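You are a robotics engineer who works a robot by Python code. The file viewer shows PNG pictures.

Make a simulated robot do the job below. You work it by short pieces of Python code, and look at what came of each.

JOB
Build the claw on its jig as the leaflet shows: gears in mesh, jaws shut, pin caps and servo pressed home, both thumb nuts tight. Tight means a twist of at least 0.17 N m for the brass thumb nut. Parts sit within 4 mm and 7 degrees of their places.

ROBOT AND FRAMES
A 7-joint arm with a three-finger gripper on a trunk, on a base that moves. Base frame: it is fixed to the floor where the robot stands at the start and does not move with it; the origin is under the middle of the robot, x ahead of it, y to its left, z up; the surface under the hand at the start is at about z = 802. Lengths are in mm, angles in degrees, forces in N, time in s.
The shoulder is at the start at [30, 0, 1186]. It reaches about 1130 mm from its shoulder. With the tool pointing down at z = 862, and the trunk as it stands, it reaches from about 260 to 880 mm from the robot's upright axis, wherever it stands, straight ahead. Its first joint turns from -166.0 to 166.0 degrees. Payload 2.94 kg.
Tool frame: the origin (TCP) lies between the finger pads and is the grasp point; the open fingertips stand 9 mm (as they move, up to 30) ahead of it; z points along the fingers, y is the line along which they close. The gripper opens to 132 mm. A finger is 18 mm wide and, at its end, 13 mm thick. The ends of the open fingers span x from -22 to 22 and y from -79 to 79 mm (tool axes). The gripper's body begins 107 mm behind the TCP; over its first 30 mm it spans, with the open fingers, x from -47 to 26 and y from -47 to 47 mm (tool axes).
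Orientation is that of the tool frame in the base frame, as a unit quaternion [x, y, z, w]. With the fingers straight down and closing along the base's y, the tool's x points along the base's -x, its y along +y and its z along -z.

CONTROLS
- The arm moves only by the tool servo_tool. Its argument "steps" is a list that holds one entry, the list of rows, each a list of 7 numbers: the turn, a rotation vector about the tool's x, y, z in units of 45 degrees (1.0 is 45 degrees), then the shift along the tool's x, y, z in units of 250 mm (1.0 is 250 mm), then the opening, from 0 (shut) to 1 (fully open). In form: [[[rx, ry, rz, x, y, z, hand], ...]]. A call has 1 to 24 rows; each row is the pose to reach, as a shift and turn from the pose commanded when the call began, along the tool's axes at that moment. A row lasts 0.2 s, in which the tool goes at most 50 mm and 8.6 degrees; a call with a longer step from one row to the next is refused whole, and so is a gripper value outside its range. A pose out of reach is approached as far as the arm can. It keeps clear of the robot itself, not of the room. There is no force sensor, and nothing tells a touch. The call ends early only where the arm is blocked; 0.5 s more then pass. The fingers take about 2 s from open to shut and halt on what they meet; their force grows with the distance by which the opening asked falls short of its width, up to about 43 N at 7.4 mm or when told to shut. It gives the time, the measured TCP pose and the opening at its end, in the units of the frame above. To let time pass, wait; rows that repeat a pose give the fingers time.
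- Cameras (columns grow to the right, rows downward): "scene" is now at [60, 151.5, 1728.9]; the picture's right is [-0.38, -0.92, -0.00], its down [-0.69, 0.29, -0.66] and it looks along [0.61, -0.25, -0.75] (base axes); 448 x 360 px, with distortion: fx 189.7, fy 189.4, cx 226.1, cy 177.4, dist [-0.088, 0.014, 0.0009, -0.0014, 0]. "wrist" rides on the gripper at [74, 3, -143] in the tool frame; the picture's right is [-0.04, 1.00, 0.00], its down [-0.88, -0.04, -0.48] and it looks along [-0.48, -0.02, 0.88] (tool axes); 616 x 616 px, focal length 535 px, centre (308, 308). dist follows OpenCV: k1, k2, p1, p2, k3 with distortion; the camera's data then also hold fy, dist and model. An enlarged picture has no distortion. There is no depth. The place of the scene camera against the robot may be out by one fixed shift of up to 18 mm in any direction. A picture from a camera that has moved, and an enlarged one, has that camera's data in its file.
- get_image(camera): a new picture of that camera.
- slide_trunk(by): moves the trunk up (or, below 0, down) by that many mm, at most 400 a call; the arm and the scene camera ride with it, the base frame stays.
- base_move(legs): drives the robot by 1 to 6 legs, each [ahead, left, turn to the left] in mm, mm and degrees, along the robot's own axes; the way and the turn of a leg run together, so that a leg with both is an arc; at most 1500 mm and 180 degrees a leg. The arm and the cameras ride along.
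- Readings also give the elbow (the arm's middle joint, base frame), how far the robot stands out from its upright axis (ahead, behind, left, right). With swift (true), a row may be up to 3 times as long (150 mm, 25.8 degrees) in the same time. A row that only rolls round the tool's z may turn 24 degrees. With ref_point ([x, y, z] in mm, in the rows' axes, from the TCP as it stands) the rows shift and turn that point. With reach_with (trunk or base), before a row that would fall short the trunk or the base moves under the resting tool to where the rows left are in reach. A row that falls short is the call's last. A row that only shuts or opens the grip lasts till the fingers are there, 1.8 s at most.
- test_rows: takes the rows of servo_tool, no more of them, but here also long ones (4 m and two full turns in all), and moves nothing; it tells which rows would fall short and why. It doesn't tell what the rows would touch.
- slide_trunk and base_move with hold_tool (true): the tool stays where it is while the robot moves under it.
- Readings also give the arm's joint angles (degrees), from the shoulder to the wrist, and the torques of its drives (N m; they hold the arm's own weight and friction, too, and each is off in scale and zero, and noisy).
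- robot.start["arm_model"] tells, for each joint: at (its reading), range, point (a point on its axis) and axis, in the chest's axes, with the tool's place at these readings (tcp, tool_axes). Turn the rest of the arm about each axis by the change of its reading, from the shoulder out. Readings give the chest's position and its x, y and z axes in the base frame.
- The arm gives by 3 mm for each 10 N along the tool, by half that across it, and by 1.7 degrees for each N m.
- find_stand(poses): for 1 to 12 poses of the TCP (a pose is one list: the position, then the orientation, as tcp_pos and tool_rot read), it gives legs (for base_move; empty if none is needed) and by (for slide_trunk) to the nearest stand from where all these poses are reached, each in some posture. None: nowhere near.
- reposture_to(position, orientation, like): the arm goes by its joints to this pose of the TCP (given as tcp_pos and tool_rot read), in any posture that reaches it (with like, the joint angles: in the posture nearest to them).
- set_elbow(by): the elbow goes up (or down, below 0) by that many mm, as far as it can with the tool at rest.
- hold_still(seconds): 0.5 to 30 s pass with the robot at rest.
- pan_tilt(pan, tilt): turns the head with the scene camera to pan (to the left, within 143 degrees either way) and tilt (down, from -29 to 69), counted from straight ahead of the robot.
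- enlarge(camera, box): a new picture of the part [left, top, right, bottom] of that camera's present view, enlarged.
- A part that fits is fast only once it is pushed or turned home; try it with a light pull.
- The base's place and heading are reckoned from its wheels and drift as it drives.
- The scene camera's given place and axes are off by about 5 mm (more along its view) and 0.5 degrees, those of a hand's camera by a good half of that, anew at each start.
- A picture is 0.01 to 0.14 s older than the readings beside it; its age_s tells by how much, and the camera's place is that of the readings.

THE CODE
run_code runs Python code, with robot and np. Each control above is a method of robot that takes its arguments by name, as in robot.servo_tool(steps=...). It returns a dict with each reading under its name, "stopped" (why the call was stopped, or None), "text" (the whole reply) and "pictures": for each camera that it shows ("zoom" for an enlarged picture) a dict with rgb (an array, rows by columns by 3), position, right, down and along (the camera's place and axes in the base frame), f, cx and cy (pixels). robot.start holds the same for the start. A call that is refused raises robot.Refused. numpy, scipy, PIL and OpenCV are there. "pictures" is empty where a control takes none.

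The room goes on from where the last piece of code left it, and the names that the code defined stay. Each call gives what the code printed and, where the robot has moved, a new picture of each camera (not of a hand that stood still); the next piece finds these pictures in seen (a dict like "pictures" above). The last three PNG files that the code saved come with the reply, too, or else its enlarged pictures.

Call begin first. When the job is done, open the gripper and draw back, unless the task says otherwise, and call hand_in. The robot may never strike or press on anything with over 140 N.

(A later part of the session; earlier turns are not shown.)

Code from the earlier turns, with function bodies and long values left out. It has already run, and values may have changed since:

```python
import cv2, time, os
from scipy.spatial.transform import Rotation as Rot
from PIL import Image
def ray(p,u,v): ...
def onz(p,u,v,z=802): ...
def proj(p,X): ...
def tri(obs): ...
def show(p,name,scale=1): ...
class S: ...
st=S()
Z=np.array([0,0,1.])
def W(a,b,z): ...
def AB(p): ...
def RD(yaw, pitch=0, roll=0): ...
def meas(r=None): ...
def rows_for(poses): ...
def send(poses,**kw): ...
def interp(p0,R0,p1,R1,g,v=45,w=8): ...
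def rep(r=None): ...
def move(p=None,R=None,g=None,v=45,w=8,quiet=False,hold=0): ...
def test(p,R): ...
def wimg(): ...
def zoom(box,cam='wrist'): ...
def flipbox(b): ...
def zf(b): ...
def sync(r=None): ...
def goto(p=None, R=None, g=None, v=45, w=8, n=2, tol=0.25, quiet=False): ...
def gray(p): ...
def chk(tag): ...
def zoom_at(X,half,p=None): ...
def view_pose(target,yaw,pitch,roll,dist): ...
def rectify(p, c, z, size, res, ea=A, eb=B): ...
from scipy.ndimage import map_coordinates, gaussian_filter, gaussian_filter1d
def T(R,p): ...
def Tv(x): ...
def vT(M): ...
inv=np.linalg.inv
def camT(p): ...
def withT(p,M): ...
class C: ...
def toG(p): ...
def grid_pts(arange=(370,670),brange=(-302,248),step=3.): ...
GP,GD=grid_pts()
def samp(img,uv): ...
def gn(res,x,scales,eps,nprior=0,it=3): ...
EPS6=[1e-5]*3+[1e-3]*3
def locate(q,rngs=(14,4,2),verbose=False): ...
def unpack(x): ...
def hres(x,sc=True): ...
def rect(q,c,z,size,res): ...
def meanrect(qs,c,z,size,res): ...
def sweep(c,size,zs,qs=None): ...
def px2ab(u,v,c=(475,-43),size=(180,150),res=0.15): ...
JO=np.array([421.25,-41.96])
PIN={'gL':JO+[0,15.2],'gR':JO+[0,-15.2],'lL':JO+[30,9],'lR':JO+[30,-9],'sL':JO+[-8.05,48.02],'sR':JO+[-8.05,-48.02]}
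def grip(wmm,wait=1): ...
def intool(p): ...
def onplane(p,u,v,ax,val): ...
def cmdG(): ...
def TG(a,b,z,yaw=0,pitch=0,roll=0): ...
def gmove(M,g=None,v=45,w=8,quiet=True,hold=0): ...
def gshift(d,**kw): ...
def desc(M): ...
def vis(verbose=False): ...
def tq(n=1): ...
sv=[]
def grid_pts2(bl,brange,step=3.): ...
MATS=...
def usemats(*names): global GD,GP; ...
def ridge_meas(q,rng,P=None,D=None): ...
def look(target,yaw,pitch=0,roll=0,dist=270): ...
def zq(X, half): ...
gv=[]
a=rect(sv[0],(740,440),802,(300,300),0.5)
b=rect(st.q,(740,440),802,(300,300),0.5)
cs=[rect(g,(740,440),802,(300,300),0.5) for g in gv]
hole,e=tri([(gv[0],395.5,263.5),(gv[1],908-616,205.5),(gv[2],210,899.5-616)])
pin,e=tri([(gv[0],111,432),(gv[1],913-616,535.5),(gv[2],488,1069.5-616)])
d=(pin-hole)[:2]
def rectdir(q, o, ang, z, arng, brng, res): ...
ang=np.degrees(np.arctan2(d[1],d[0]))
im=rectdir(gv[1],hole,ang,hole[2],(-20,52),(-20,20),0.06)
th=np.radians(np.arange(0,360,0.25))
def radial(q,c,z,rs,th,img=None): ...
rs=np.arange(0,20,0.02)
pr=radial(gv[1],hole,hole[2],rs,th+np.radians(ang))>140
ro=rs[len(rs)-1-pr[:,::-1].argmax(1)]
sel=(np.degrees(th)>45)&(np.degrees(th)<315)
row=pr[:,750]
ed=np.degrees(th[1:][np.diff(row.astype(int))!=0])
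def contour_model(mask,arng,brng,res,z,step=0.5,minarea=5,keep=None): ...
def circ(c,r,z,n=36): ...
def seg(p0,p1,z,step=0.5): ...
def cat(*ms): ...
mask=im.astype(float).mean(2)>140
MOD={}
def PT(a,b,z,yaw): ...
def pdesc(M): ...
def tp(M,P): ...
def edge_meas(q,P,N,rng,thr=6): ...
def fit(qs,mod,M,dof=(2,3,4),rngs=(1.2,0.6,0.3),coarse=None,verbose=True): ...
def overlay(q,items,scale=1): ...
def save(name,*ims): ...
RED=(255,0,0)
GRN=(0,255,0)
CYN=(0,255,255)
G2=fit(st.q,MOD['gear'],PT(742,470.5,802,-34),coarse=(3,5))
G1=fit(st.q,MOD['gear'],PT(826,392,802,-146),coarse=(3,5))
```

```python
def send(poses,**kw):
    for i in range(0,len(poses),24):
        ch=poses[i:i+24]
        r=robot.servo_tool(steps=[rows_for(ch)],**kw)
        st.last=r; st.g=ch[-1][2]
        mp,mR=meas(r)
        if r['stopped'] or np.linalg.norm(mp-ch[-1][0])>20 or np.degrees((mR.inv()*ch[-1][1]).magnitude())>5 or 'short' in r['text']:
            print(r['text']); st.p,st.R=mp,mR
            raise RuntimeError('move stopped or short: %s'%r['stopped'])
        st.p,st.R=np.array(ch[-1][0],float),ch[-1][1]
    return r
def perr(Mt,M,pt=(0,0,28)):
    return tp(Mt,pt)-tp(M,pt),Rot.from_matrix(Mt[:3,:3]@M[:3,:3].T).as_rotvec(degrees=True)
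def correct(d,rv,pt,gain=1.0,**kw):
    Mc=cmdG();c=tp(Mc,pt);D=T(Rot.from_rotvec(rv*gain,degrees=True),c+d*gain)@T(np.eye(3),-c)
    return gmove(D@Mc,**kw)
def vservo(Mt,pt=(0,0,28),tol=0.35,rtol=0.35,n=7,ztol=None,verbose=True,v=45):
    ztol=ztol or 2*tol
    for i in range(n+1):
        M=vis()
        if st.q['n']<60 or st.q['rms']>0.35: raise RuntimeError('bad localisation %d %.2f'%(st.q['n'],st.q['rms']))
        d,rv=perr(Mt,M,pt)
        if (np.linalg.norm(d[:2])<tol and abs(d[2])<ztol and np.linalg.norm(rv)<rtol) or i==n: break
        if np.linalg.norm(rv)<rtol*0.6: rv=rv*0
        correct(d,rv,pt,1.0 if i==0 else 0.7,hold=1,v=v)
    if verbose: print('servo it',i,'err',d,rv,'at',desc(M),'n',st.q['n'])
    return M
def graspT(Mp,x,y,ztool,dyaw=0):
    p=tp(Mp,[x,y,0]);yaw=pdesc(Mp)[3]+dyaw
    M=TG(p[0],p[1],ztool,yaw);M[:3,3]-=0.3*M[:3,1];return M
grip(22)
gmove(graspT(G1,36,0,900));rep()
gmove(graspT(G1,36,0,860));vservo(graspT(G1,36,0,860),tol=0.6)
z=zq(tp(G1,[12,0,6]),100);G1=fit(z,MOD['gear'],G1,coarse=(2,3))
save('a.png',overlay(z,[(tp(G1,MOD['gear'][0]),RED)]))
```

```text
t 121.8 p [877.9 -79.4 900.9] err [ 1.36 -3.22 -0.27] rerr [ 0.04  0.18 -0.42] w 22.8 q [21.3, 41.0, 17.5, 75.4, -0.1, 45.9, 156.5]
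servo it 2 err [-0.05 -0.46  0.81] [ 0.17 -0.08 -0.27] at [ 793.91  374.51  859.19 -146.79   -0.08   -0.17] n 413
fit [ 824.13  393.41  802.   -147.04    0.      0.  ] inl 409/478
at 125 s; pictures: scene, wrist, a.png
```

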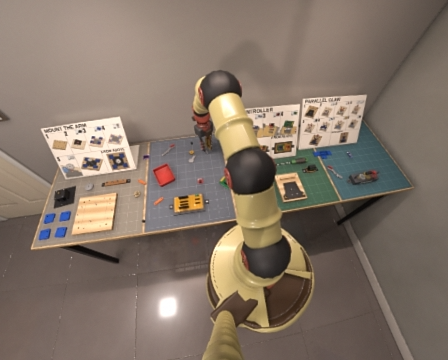

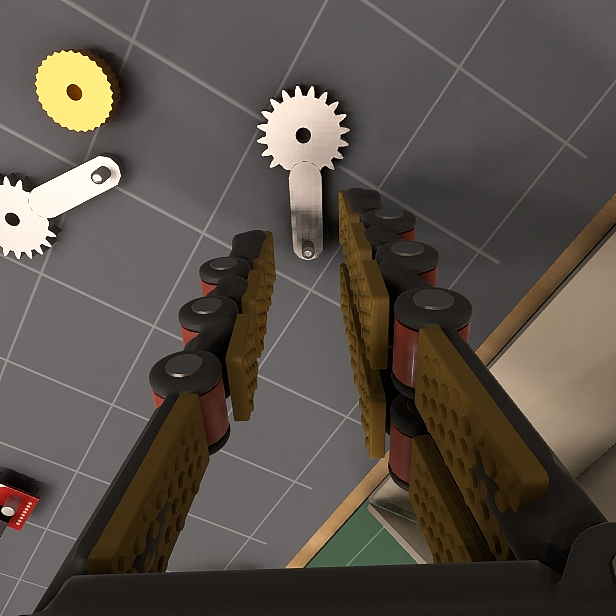

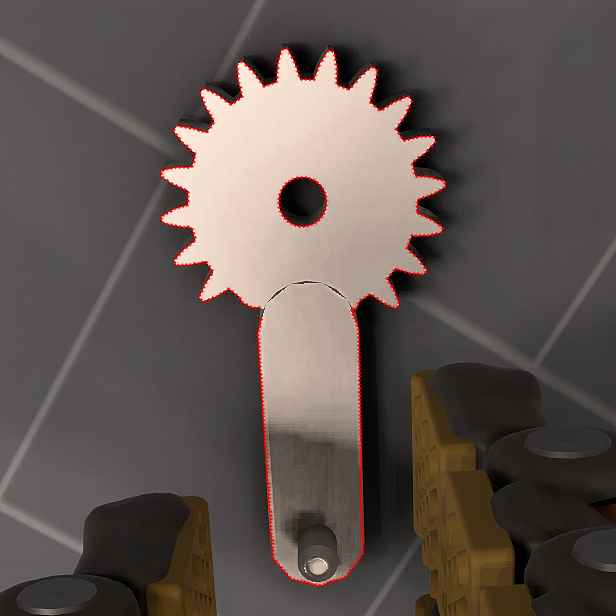

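```python
gshift([0,0,-25],v=12);vservo(graspT(G1,36,0,834.5),tol=0.4)
gshift([0,0,831.3-st.M[2,3]],hold=1);print(desc(vis()))
print(grip(13,1));print(grip(7,2))
M=vis();z=zq(tp(G1,[12,0,6]),110);Gc=fit(z,MOD['gear'],G1,coarse=(1.6,3))
Gc6=fit(z,MOD['gear'],Gc,dof=range(6))
H=inv(M)@Gc;print('tool',desc(M),'in hand',pdesc(H))
save('a.png',overlay(z,[(tp(Gc,MOD['gear'][0]),RED)]))
```

```text
servo it 6 err [-0.07  0.24  0.06] [-0.07 -0.08 -0.02] at [ 793.86  373.81  834.44 -147.03   -0.08    0.07] n 329
[ 793.05  373.75  831.28 -147.05   -0.12    0.08]
13.0
11.8
fit [ 824.19  393.76  802.   -146.96    0.      0.  ] inl 395/478
fit [ 824.14  393.73  801.88 -146.95    0.28    0.18] inl 397/478
tool [ 793.27  373.64  831.06 -147.04   -0.38    0.15] in hand [ 37.02   0.1   28.91 179.92  -0.24  -0.34]
at 133 s; pictures: scene, wrist, a.png
```

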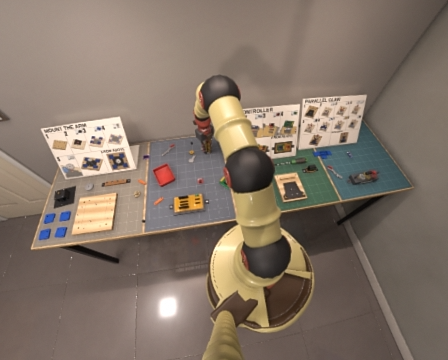

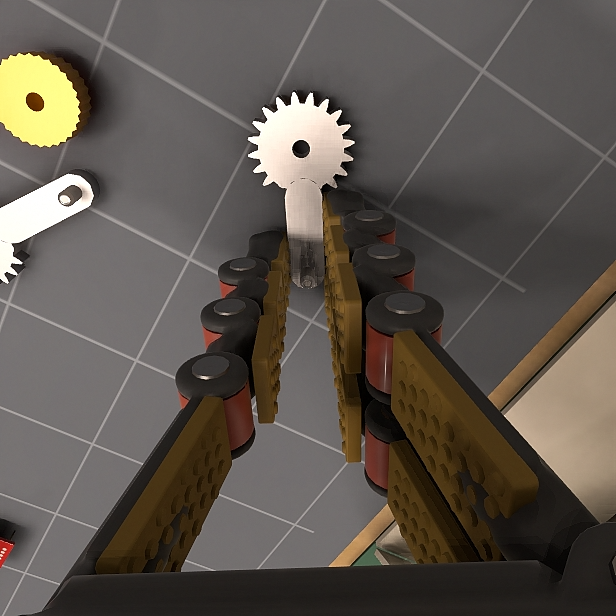

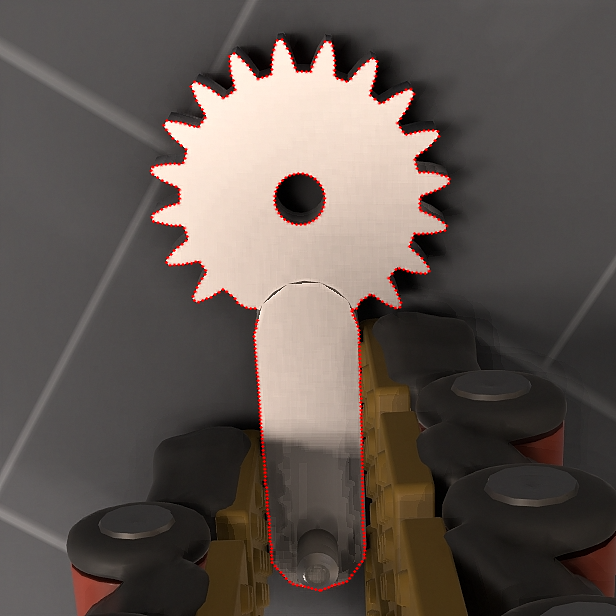

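```python
def inhand(mod,H,pt,half=110,dof=range(6),coarse=None,name=None):
    M=vis();Mp=M@H;z=zq(tp(Mp,pt),half);Mp=fit(z,mod,Mp,dof=dof,coarse=coarse,verbose=True)
    H2=inv(M)@Mp;print('in hand',pdesc(H2));st.z=z;st.Mp=Mp
    if name: save(name,overlay(z,[(tp(Mp,mod[0]),RED)]))
    return H2
gshift([0,0,10],v=5);gshift([0,0,50],v=25)
H=inhand(MOD['gear'],H,[12,0,6])
gmove(TG(600,380,920,-60),v=35)
gmove(TG(480,100,920,20),v=35)
usemats('green')
ZP=821.9
tgt=PT(*PIN['gL'],ZP,43)
gmove(T(np.eye(3),[0,0,40])@tgt@inv(H),v=35);rep()
H=inhand(MOD['gear'],H,[12,0,6],name='a.png')
```

```text
fit [ 823.57  394.88  861.07 -146.91    0.1     0.38] inl 387/478
in hand [ 36.91   0.09  29.25 179.88   0.23  -0.34]
t 141.3 p [ 390.3 -226.3  890.5] err [ 1.58 -0.53 -1.27] rerr [ 0.06  0.1  -0.14] w 11.8 q [68.2, 11.7, 33.9, 113.1, -0.9, 20.8, -79.7]
fit [423.69 -26.9  860.71  42.85  -0.03  -0.15] inl 397/478
in hand [ 36.81   0.09  29.09 179.87   0.37  -0.39]
at 141 s; pictures: scene, wrist, a.png
```

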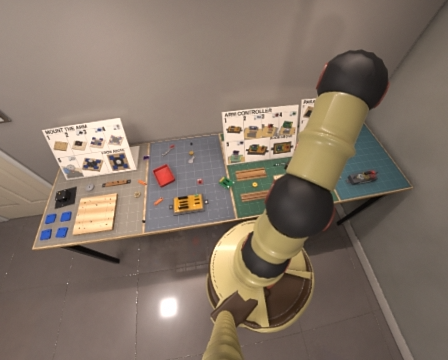

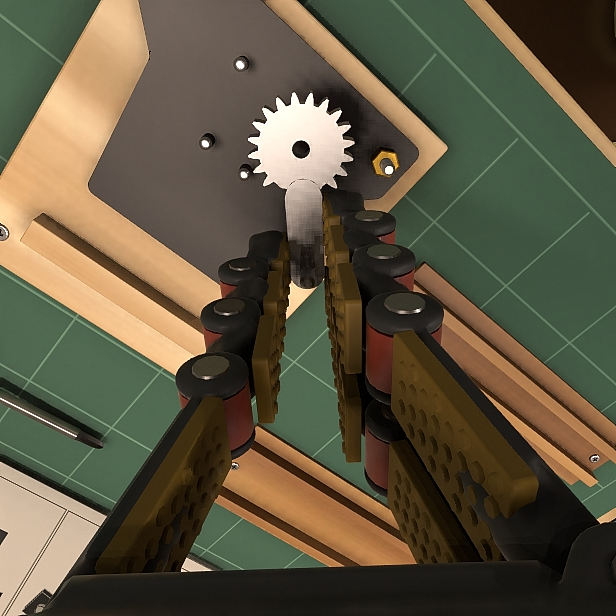

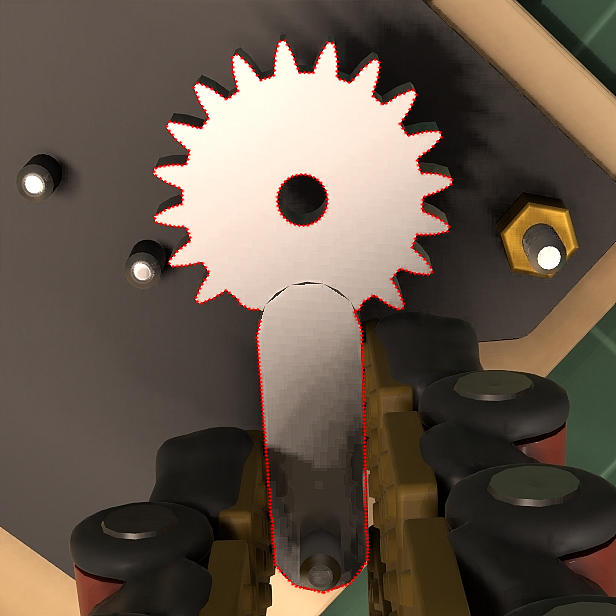

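```python
def up(dz): return T(np.eye(3),[0,0,dz])
def jigitems():
    return [(circ(PIN[k],1.5,830 if k[0]!='s' else 838,16)[0],GRN) for k in PIN]
def hover(tgt,H,dz,pt=None,tol=0.25,n=8,rtol=0.35):
    pt=tp(H,[0,0,0] if pt is None else pt)
    return vservo(up(dz)@tgt@inv(H),pt=pt,tol=tol,n=n,ztol=0.7,rtol=rtol,v=10)
hover(tgt,H,20,tol=1.0)
hover(tgt,H,10.5)
H=inhand(MOD['gear'],H,[5,0,6],half=130)
save('a.png',overlay(st.z,[(tp(st.Mp,MOD['gear'][0]),RED)]+jigitems(),1.6))
print(PIN['gL'],tq())
```

```text
servo it 1 err [ 0.45  0.76 -0.44] [-0.08  0.07  0.21] at [447.91  -2.41 871.26  42.65   0.06  -0.46] n 238
servo it 8 err [ 0.6   0.21 -0.15] [-0.2  -0.03  0.23] at [447.82  -1.94 861.48  42.64  -0.04  -0.34] n 219
fit [420.66 -26.98 832.63  42.77  -0.04  -0.21] inl 387/478
in hand [ 36.81   0.08  29.01 179.86   0.43  -0.35]
[421.25 -26.76] [  0.97 -22.23 -16.91  -6.7   -0.06  -0.27  -0.04]
at 147 s; pictures: scene, wrist, a.png
```

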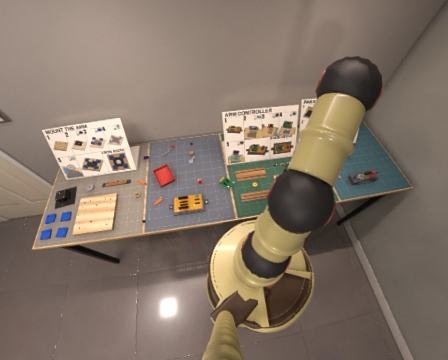

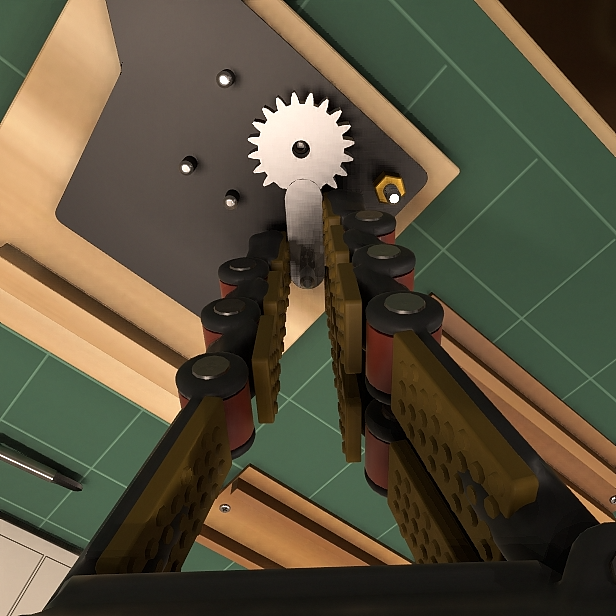

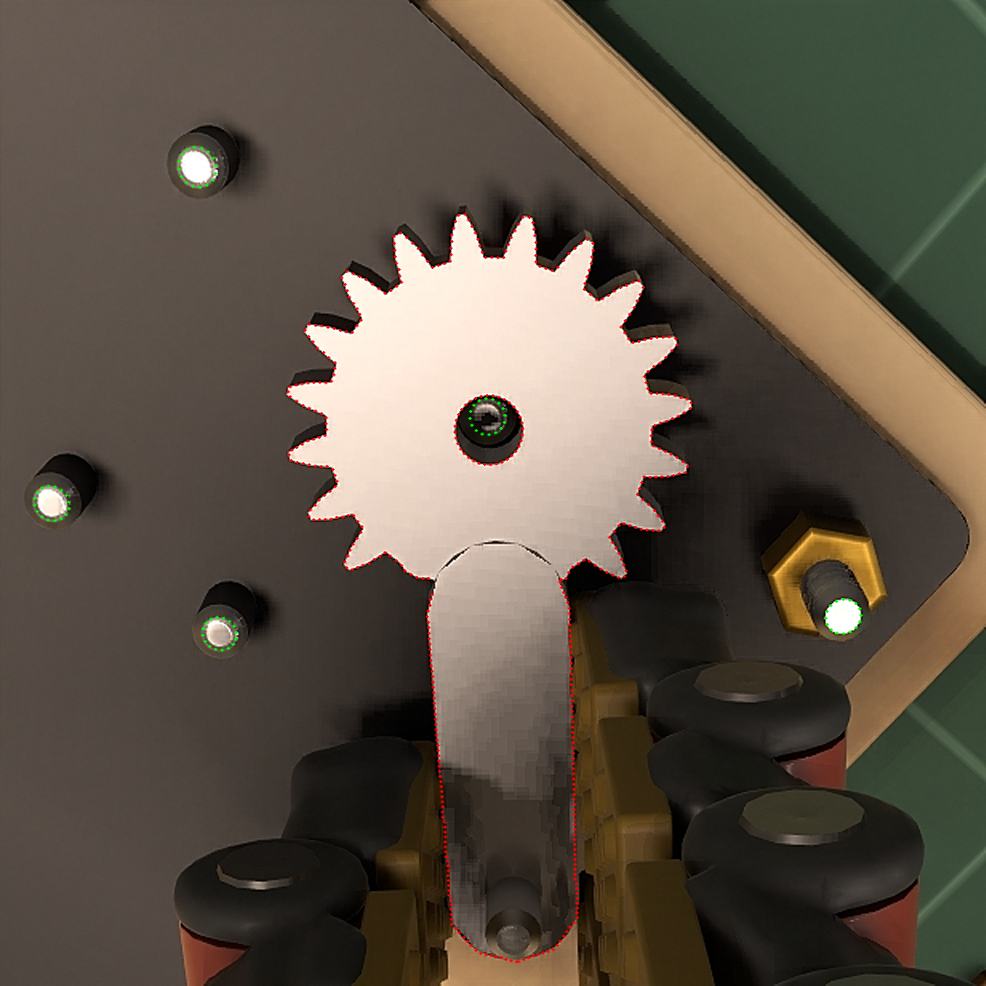

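```python
def descend(tgt,H,zend,step=1.2,pt=None,gain=0.6,maxlag=2.0,mod=None,mpt=None,nmax=20,latz=-1e9,half=110):
    pt0=np.array([0,0,0.]) if pt is None else np.array(pt,float); ptt=tp(H,pt0)
    M=vis();lag0=tp(M,ptt)[2]-tp(cmdG(),ptt)[2]
    for i in range(nmax):
        d,rv=perr(tgt@inv(H),M,ptt);h=-d[2]
        if h<zend+0.3: break
        gg=gain if h>latz else 0
        correct(np.r_[d[:2]*gg,-min(step,h-zend)],rv*0,ptt,hold=1)
        M=vis();d,rv=perr(tgt@inv(H),M,ptt);lag=tp(M,ptt)[2]-tp(cmdG(),ptt)[2]-lag0
        s=''
        if mod is not None:
            Mp=M@H;z=zq(tp(Mp,mpt),half);Mp2=fit(z,mod,Mp,dof=range(6),verbose=False);st.z=z;st.Mp=Mp2
            sh=tp(Mp2,pt0)-tp(Mp,pt0);s='shift %s tilt %s'%(sh,pdesc(Mp2)[4:])
        print('h %.2f lat %s lag %.2f'%(-d[2],d[:2],lag),s,tq()[[1,2,3,5]])
        if lag>maxlag or (mod is not None and np.linalg.norm(sh)>1.2): print('resistance');return False
    return True
descend(tgt,H,0.6,mod=MOD['gear'],mpt=[10,0,6])
save('a.png',overlay(st.z,[(tp(st.Mp,MOD['gear'][0]),RED)]+jigitems(),1.3))
```

```text
h 8.85 lat [ 1.01 -0.87] lag -0.68 shift [ 0.01 -0.01 -0.07] tilt [ 0.03 -0.1 ] [-23.07 -17.17  -6.45  -0.37]
h 8.60 lat [-0.36  0.64] lag 0.27 shift [ 0.   -0.02 -0.03] tilt [ 0.07 -0.1 ] [-22.92 -16.42  -5.95  -0.42]
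h 6.95 lat [-0.26  0.35] lag -0.18 shift [-0.05 -0.05  0.05] tilt [0.44 0.14] [-22.9  -16.66  -6.1   -0.47]
h 5.99 lat [-0.07 -0.04] lag 0.06 shift [-0.05 -0.04  0.03] tilt [0.45 0.1 ] [-21.81 -16.78  -6.47  -0.35]
h 4.33 lat [-0.33 -0.26] lag -0.40 shift [-0.04 -0.06  0.04] tilt [0.45 0.27] [-22.62 -16.57  -5.95  -0.43]
h 3.64 lat [ 0.15 -0.31] lag 0.11 shift [-0.04 -0.04  0.02] tilt [0.37 0.11] [-22.22 -16.46  -5.75  -0.22]
h 2.23 lat [ 0.28 -0.04] lag -0.10 shift [-0.03 -0.05  0.01] tilt [0.18 0.14] [-21.04 -15.63  -5.39   0.17]
h 1.61 lat [ 0.28 -0.03] lag 0.48 shift [-0.03 -0.06  0.04] tilt [0.35 0.1 ] [-21.53 -16.24  -5.8    0.04]
h 0.08 lat [ 0.25 -0.01] lag -0.04 shift [-0.04 -0.05  0.05] tilt [0.34 0.06] [-21.58 -16.54  -6.13  -0.52]
at 153 s; pictures: scene, wrist, a.png
```

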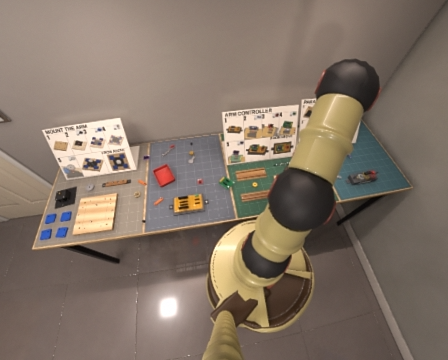

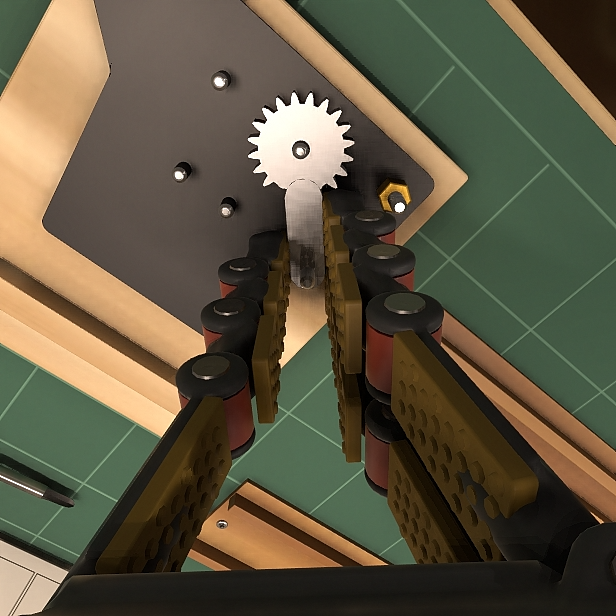

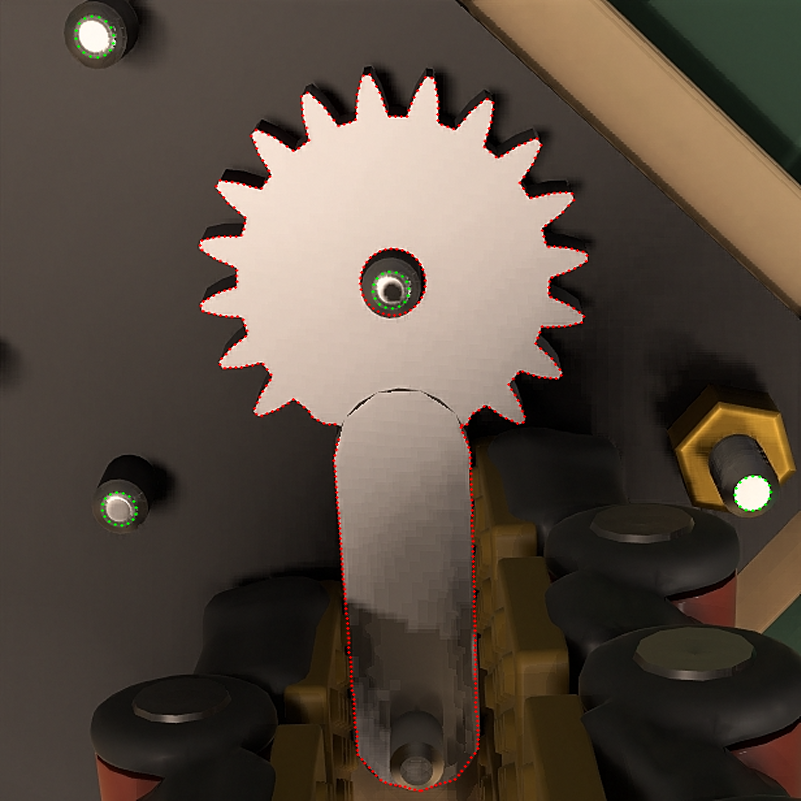

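```python
print(grip(16,1));gshift([0,0,12],v=4);gshift([0,0,30],v=15)
vis();z=zq([*(PIN['gL']+[10,10]),828],110);GL=fit(z,MOD['gear'],tgt,coarse=(0.8,4));fit(z,MOD['gear'],GL,dof=range(6))
save('a.png',overlay(z,[(tp(GL,MOD['gear'][0]),RED)]+jigitems()))
gshift([0,0,30]);grip(60,0)
gmove(TG(560,300,930,0));usemats('blue')
look([780,465,805],-34,0,0,270)
z=zq([770,465,808],120);G2=fit(z,MOD['gear'],G2,coarse=(2,3))
save('b.png',overlay(z,[(tp(G2,MOD['gear'][0]),RED)]));nv=[z]
```

```text
16.2
fit [421.06 -26.91 821.9   42.86   0.     0.  ] inl 404/478
fit [421.03 -26.93 821.99  42.85   0.15   0.13] inl 411/478
loc n 652 rms 0.12 d [-0.15  0.06  0.03 -2.17  0.07 -1.14]
fit [741.03 472.87 802.   -34.32   0.     0.  ] inl 399/478
at 162 s; pictures: scene, wrist, a.png, b.png
```

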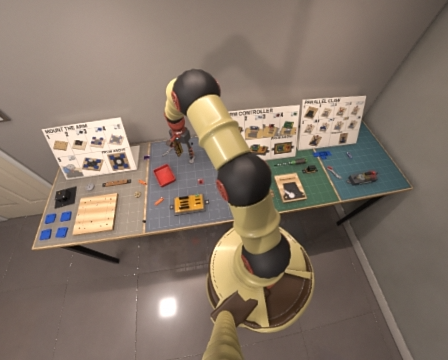

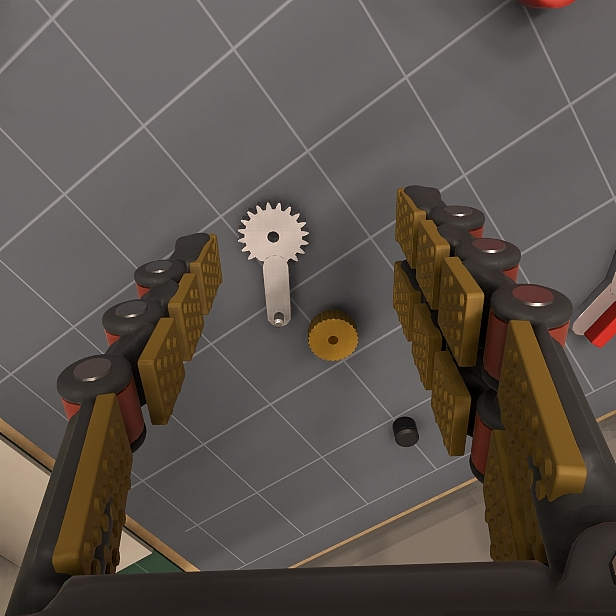

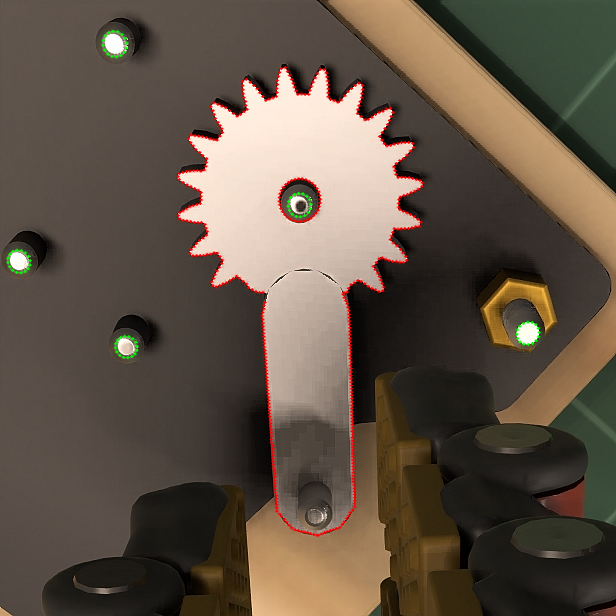

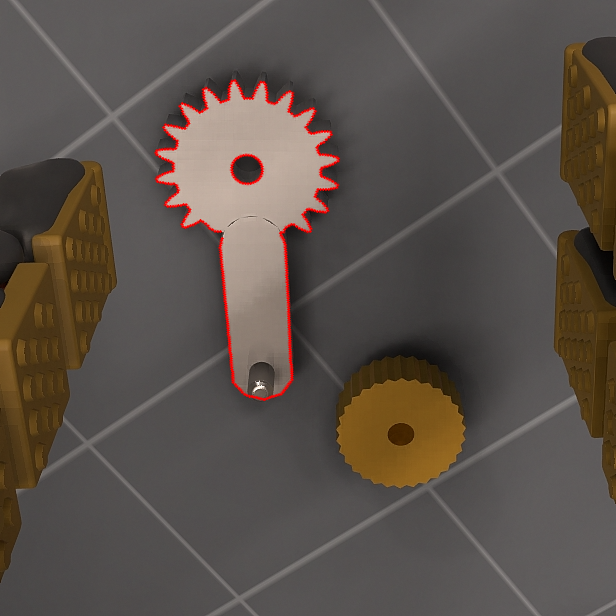

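```python
grip(44)
Mg=graspT(G2,0,0,850);gmove(Mg);vservo(Mg,tol=0.7)
gshift([0,0,-14],v=7);vservo(graspT(G2,0,0,835.5),tol=0.7,n=3);gshift([0,0,832.2-st.M[2,3]],hold=1)
print(grip(28,2));print(desc(vis()))
gshift([0,0,8],v=4);gshift([-40,-25,0],v=15);print(desc(vis()));gshift([0,0,832.2-st.M[2,3]],v=3,hold=1)
print(grip(44,1));gshift([0,0,30],v=15)
vis();G2=T(np.eye(3),[-40,-25,0])@G2
z=zq(tp(G2,[12,0,6]),110);G2=fit(z,MOD['gear'],G2,coarse=(4,8))
save('a.png',overlay(z,[(tp(G2,MOD['gear'][0]),RED)]))
```

```text
servo it 1 err [ 0.12 -0.62  0.12] [-0.13  0.1  -0.17] at [740.69 473.18 849.88 -34.15   0.1    0.13] n 444
servo it 3 err [-0.21 -0.09 -0.68] [-0.13 -0.03 -0.18] at [741.09 472.66 836.18 -34.14  -0.03   0.13] n 386
32.2
[741.26 472.17 832.16 -34.15  -0.16   0.08]
[701.08 447.82 841.28 -34.16  -0.08   0.12]
44.1
fit [701.18 447.96 802.   -34.43   0.     0.  ] inl 380/478
at 176 s; pictures: scene, wrist, a.png
```

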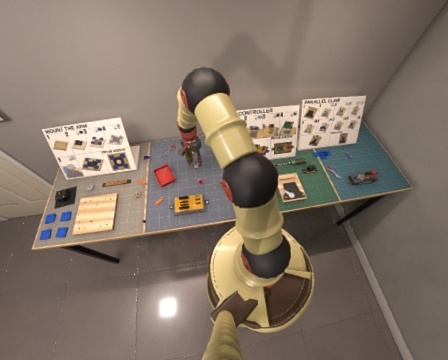

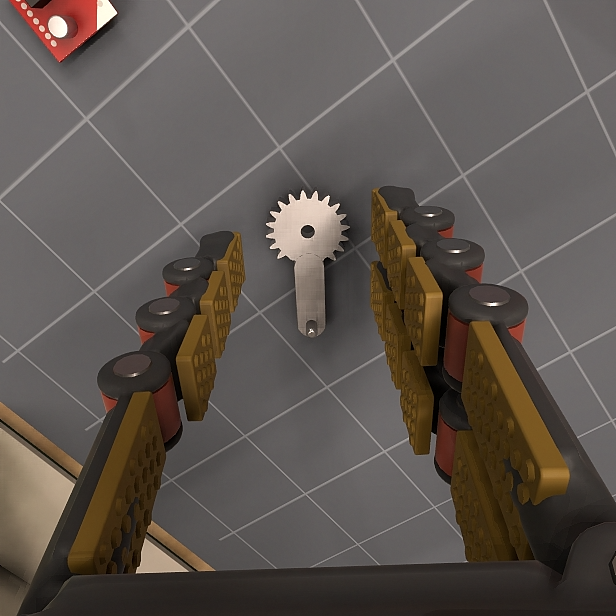

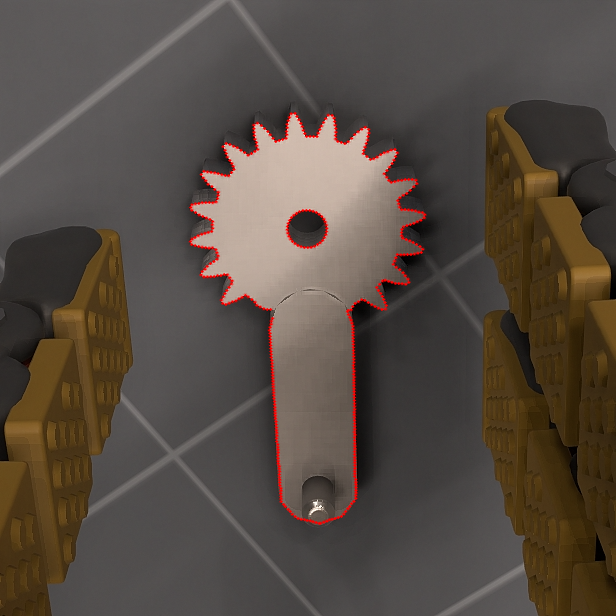

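```python
def pick(Mp,mod,x,y,wopen,wnear,wgrip,ztool,mpt,half=110,dyaw=0,refit=True,name=None,zc=860):
    grip(wopen)
    Mg=graspT(Mp,x,y,zc,dyaw);gmove(Mg);vservo(Mg,tol=0.8,n=3)
    if refit:
        z=zq(tp(Mp,mpt),half);M2=fit(z,mod,Mp,coarse=(2,3))
        if np.linalg.norm(M2[:2,3]-Mp[:2,3])>2.5: save('a.png',z['rgb']);raise RuntimeError('part moved')
        Mp=M2
    gshift([0,0,ztool+3.5-st.M[2,3]],v=10);vservo(graspT(Mp,x,y,ztool+3.2,dyaw),tol=0.45,n=5)
    gshift([0,0,ztool-st.M[2,3]],hold=1);print('down',desc(vis()))
    print('grip',grip(wnear,1),grip(wgrip,2))
    M=vis();z=zq(tp(Mp,mpt),half);Mc=fit(z,mod,Mp,coarse=(1.6,3));H=inv(M)@Mc;print('in hand',pdesc(H))
    if name: save(name,overlay(z,[(tp(Mc,mod[0]),RED)]))
    return H
H=pick(G2,MOD['gear'],36,0,22,13,7,831.3,[12,0,6])
gshift([0,0,10],v=5);gshift([0,0,60],v=25)
H=inhand(MOD['gear'],H,[12,0,6])
gmove(TG(580,350,920,-40),v=35)
gmove(TG(480,100,920,-40),v=35)
usemats('green');ZP=822.0
tgt=PT(*PIN['gR'],ZP,-42.9)
gmove(up(40)@tgt@inv(H),v=35)
H=inhand(MOD['gear'],H,[12,0,6])
hover(tgt,H,20,tol=1.0)
z=zq([*JO,828],130);GL=fit(z,MOD['gear'],GL)
hover(tgt,H,10.3,tol=0.4,n=5)
H=inhand(MOD['gear'],H,[0,10,6],half=130)
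save('a.png',overlay(st.z,[(tp(st.Mp,MOD['gear'][0]),RED),(tp(GL,MOD['gear'][0]),CYN)]+jigitems(),1.6))
```

```text
servo it 3 err [-0.38 -0.75  0.2 ] [-0.   -0.38 -0.3 ] at [731.28 428.11 859.8  -34.13  -0.38  -0.  ] n 431
fit [701.18 447.98 802.   -34.44   0.     0.  ] inl 414/478
servo it 1 err [ 0.22 -0.27 -0.48] [0.08 0.1  0.14] at [730.43 427.68 834.98 -34.58   0.1   -0.08] n 349
down [730.42 426.92 831.07 -34.62   0.03  -0.07]
grip 13.2 12.2
fit [701.01 447.65 802.   -34.6    0.     0.  ] inl 404/478
in hand [ 36.09   0.12  29.39 179.97  -0.09  -0.11]
fit [700.04 447.38 869.82 -34.55  -0.21   0.02] inl 400/478
in hand [ 36.03   0.13  29.56 179.93   0.1   -0.22]
fit [422.93 -57.54 861.29 -43.03   0.14   0.41] inl 402/478
in hand [ 36.02   0.08  29.52 179.94  -0.01  -0.01]
servo it 2 err [0.3  0.04 0.07] [-0.16 -0.09  0.09] at [447.26 -81.92 871.36 -43.05  -0.09   0.14] n 238
fit [421.08 -26.88 821.9   42.85   0.     0.  ] inl 350/478
servo it 3 err [ 0.12 -0.13 -0.1 ] [-0.16 -0.07  0.1 ] at [447.44 -81.76 861.83 -43.06  -0.07   0.14] n 228
fit [421.09 -57.03 832.55 -43.     0.2   -0.06] inl 379/478
in hand [ 36.06   0.05  29.36 179.94  -0.04   0.14]
at 197 s; pictures: scene, wrist, a.png
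```

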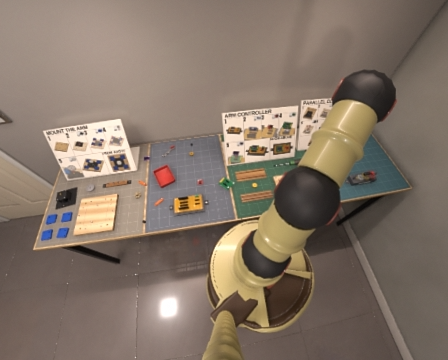

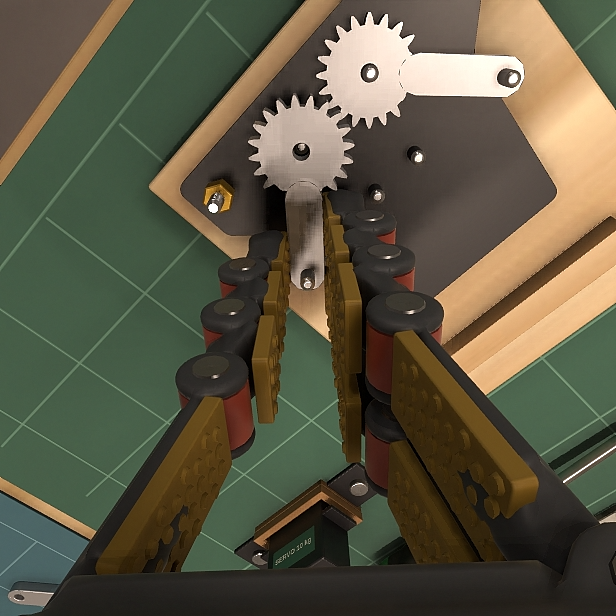

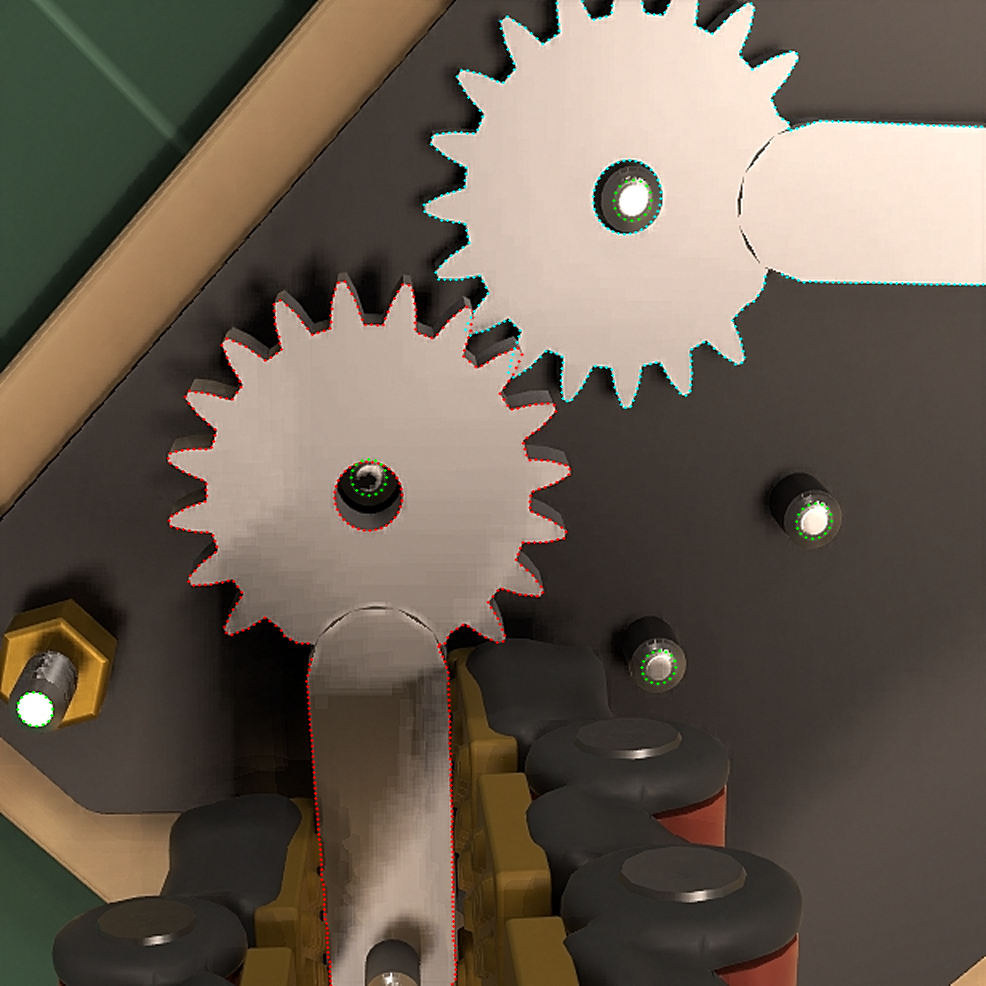

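```python
ok=descend(tgt,H,0.5,mod=MOD['gear'],mpt=[5,5,6],half=130)
GL=fit(st.z,MOD['gear'],GL)
save('a.png',overlay(st.z,[(tp(st.Mp,MOD['gear'][0]),RED),(tp(GL,MOD['gear'][0]),CYN)]+jigitems(),1.6))
```

```text
h 9.09 lat [0.72 0.12] lag -0.27 shift [-0.01  0.02  0.05] tilt [ 0.26 -0.2 ] [-25.09 -18.34  -7.27  -0.28]
h 8.67 lat [0.24 0.46] lag 0.51 shift [-0.01  0.02  0.05] tilt [ 0.25 -0.21] [-25.23 -18.04  -7.17  -0.33]
h 7.02 lat [-0.01 -0.48] lag 0.06 shift [-0.01  0.02  0.05] tilt [ 0.27 -0.25] [-24.91 -18.69  -7.51  -0.18]
h 5.23 lat [-0.18 -0.16] lag -0.53 shift [-0.02  0.03  0.06] tilt [ 0.27 -0.3 ] [-25.9  -18.87  -7.43  -0.39]
h 4.89 lat [ 0.31 -0.01] lag 0.33 shift [-0.01  0.02  0.03] tilt [ 0.21 -0.23] [-25.45 -18.47  -7.43  -0.27]
h 2.97 lat [-0.35  0.14] lag -0.39 shift [-0.01  0.01  0.02] tilt [ 0.3  -0.31] [-26.07 -19.42  -7.86  -0.72]
h 2.49 lat [-0.32  0.16] lag 0.34 shift [-0.01  0.01  0.02] tilt [ 0.25 -0.24] [-25.32 -19.03  -8.19  -0.7 ]
h 1.19 lat [-0.26  0.26] lag 0.23 shift [-0.01  0.   -0.01] tilt [ 0.21 -0.25] [-24.95 -18.8   -8.4   -0.64]
h 0.26 lat [0.14 0.37] lag -0.02 shift [-0.01  0.01  0.04] tilt [ 0.16 -0.15] [-26.04 -17.94  -6.95  -0.41]
fit [421.07 -26.86 821.9   42.83   0.     0.  ] inl 228/478
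at 202 s; pictures: scene, wrist, a.png
```

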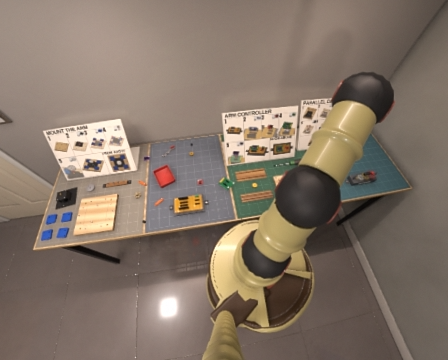

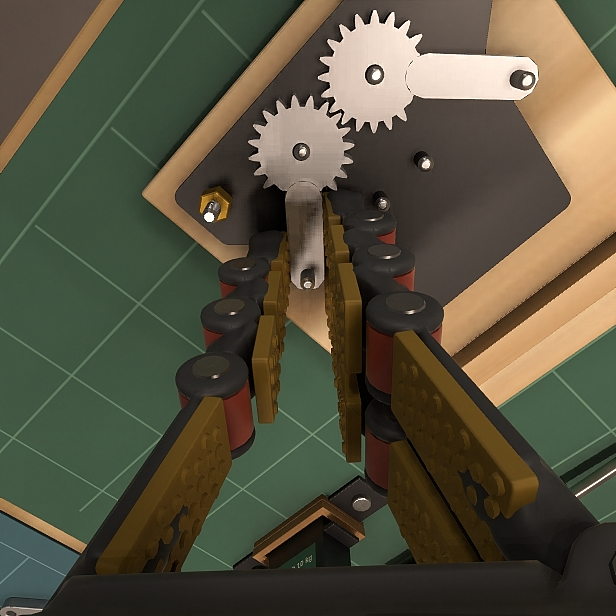

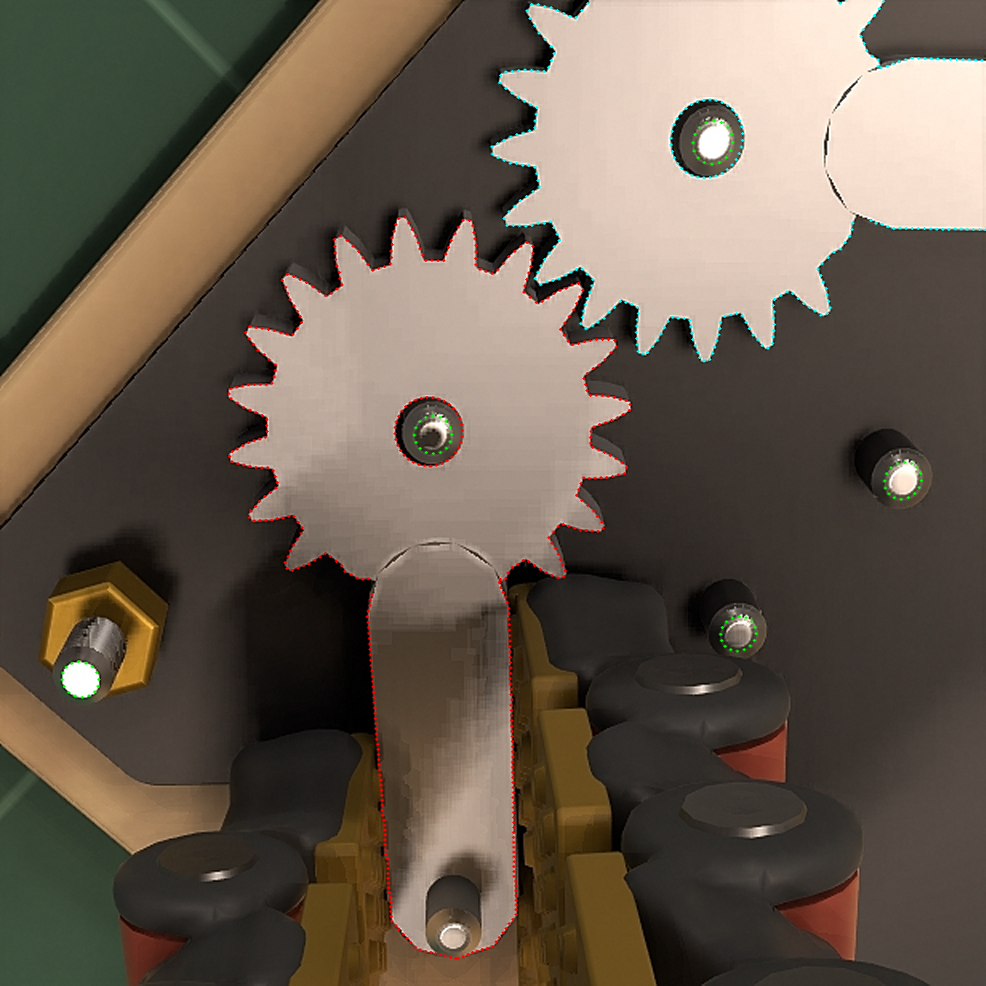

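```python
print(grip(15.5,1));gshift([0,0,12],v=4);gshift([0,0,30],v=15)
vis();z=zq([*(JO+[10,0]),828],160);GR=fit(z,MOD['gear'],tgt,coarse=(0.8,4));fit(z,MOD['gear'],GR,dof=range(6));GL=fit(z,MOD['gear'],GL)
gshift([0,0,30]);grip(132,0)
gmove(TG(500,-320,930,-20));robot.hold_still(seconds=0.5)
q=toG(wimg());save('a.png',rect(q,(580,-330),802,(320,320),0.32))
```

```text
15.1
fit [421.21 -57.48 822.   -42.96   0.     0.  ] inl 404/478
fit [421.17 -57.44 822.2  -42.96   0.26  -0.12] inl 404/478
fit [421.07 -26.87 821.9   42.85   0.     0.  ] inl 416/478
at 210 s; pictures: scene, wrist, a.png
```

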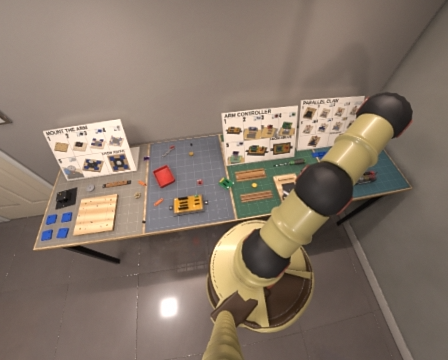

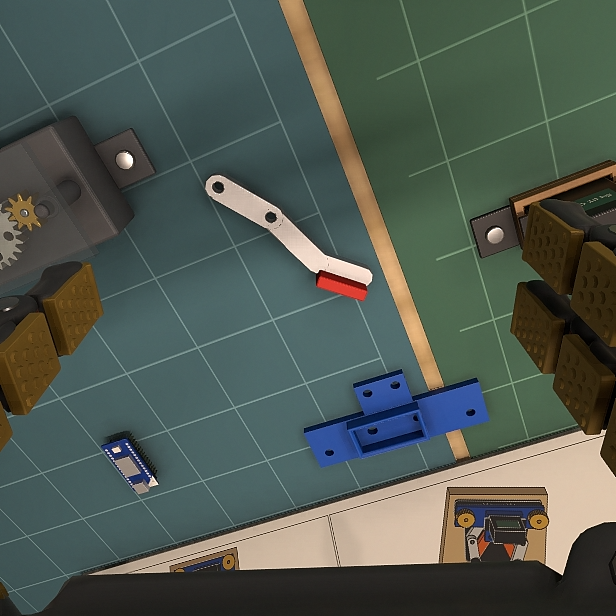

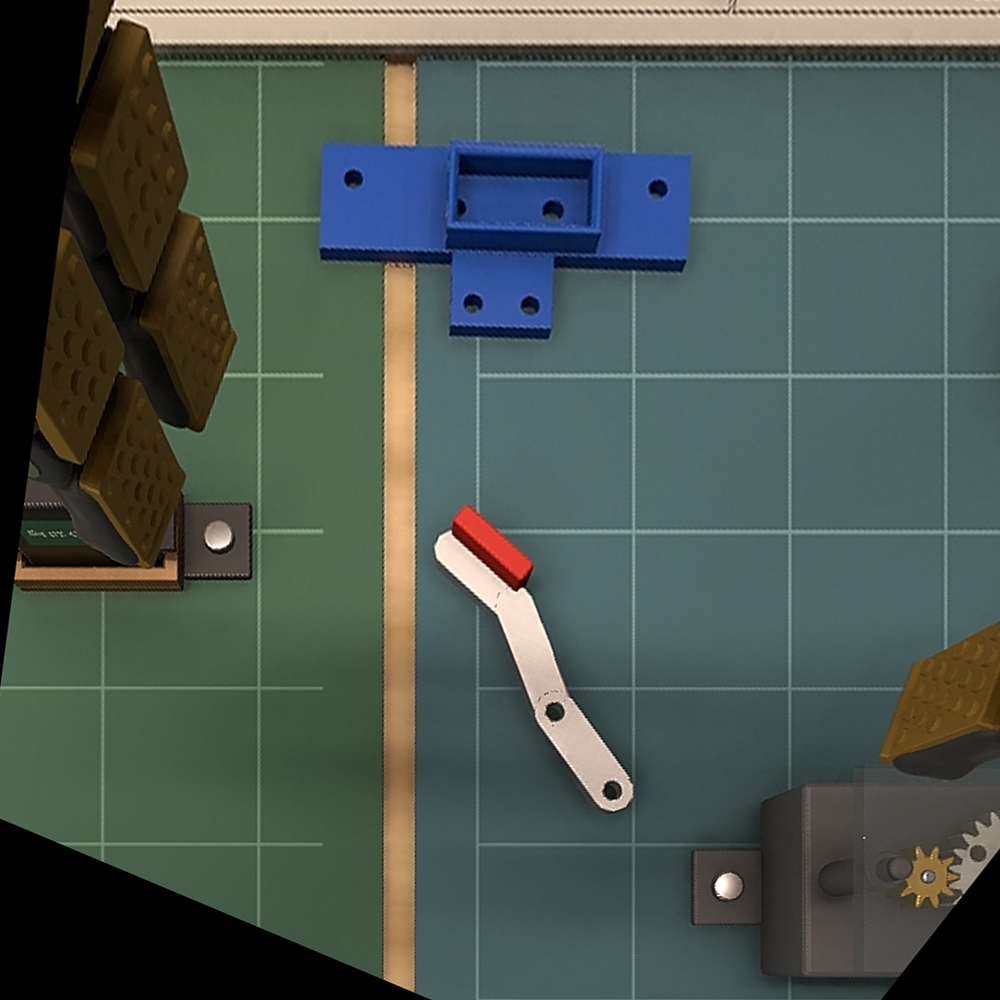

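```python
MATS['teal']=grid_pts2(np.arange(-322,-600,-50.),(-600,-324))
MATS['green']=grid_pts2(np.arange(-252,249,50.),(-270,248))
def ridge_meas(q,rng,P=None,D=None):
    P=GP if P is None else P; D=GD if D is None else D
    img=q['rgb'].astype(np.float32); sc=q['f']/535.3
    dep=(P-q['position'])@q['along']
    P,D=P[dep>50],D[dep>50]
    uv=proj(q,P);t=proj(q,P+D)-uv;t/=np.linalg.norm(t,axis=1)[:,None];n=np.c_[-t[:,1],t[:,0]]
    m=(uv>6).all(1)&(uv<610).all(1)
    P,uv,t,n=P[m],uv[m],t[m],n[m]
    if len(P)==0: return P,uv,n
    ds=0.25*sc; k=int((rng+6*sc)/ds); s=np.arange(-k,k+1)*ds
    prof=np.mean([samp(img,uv[:,None,:]+s[None,:,None]*n[:,None,:]+o*sc*t[:,None,:]) for o in (-2,-1,0,1,2)],0)
    L=np.log(prof.sum(2)+10)
    resp=-gaussian_filter1d(L,5,axis=1,order=2)
    resp[:,np.abs(s)>rng]=-1
    i=resp.argmax(1);ii=np.arange(len(P))
    a,b,c=resp[ii,i-1],resp[ii,i],resp[ii,i+1]
    ok=(a>-1)&(c>-1)
    off=s[i]+ds*np.clip(0.5*(a-c)/(a-2*b+c-1e-12),-1,1)
    l=prof[ii,i-16];r_=prof[ii,i+16]
    isg=(P[:,1]<270)
    mat=lambda x:np.where(isg,(x[:,1]>1.12*x[:,0])&(x[:,1]>0.8*x[:,2]),(x[:,2]>0.62*x[:,0])&(x.sum(1)>130))
    Ll,Lr,Lc=L[ii,i-16],L[ii,i+16],L[ii,i]
    ok&=mat(l)&mat(r_)&(Lc-np.maximum(Ll,Lr)>0.04)&(np.abs(Ll-Lr)<0.1)
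    return P[ok],(uv+off[:,None]*n)[ok],n[ok]
usemats('green','teal')
jv=[];pv=[]
for yaw,pitch in [(-50,0),(0,-26),(40,0)]:
    look([560,-338,805],yaw,pitch,0,290);jv.append(zq([529,-341,806],115));pv.append(zq([668,-332,806],115))
print(desc(st.M))
save('a.png',*[g['rgb'] for g in jv]);save('b.png',*[g['rgb'] for g in pv])
```

```text
loc n 755 rms 0.09 d [-0.06  0.03  0.06  0.31 -0.36  0.28]
loc n 712 rms 0.11 d [-0.1   0.05 -0.02  0.29  0.35 -0.86]
loc n 692 rms 0.11 d [-0.02 -0.11 -0.05 -0.96  0.82 -0.98]
[ 507.77 -378.48  916.68   39.95    0.13   -0.23]
at 216 s; pictures: scene, wrist, a.png, b.png
```

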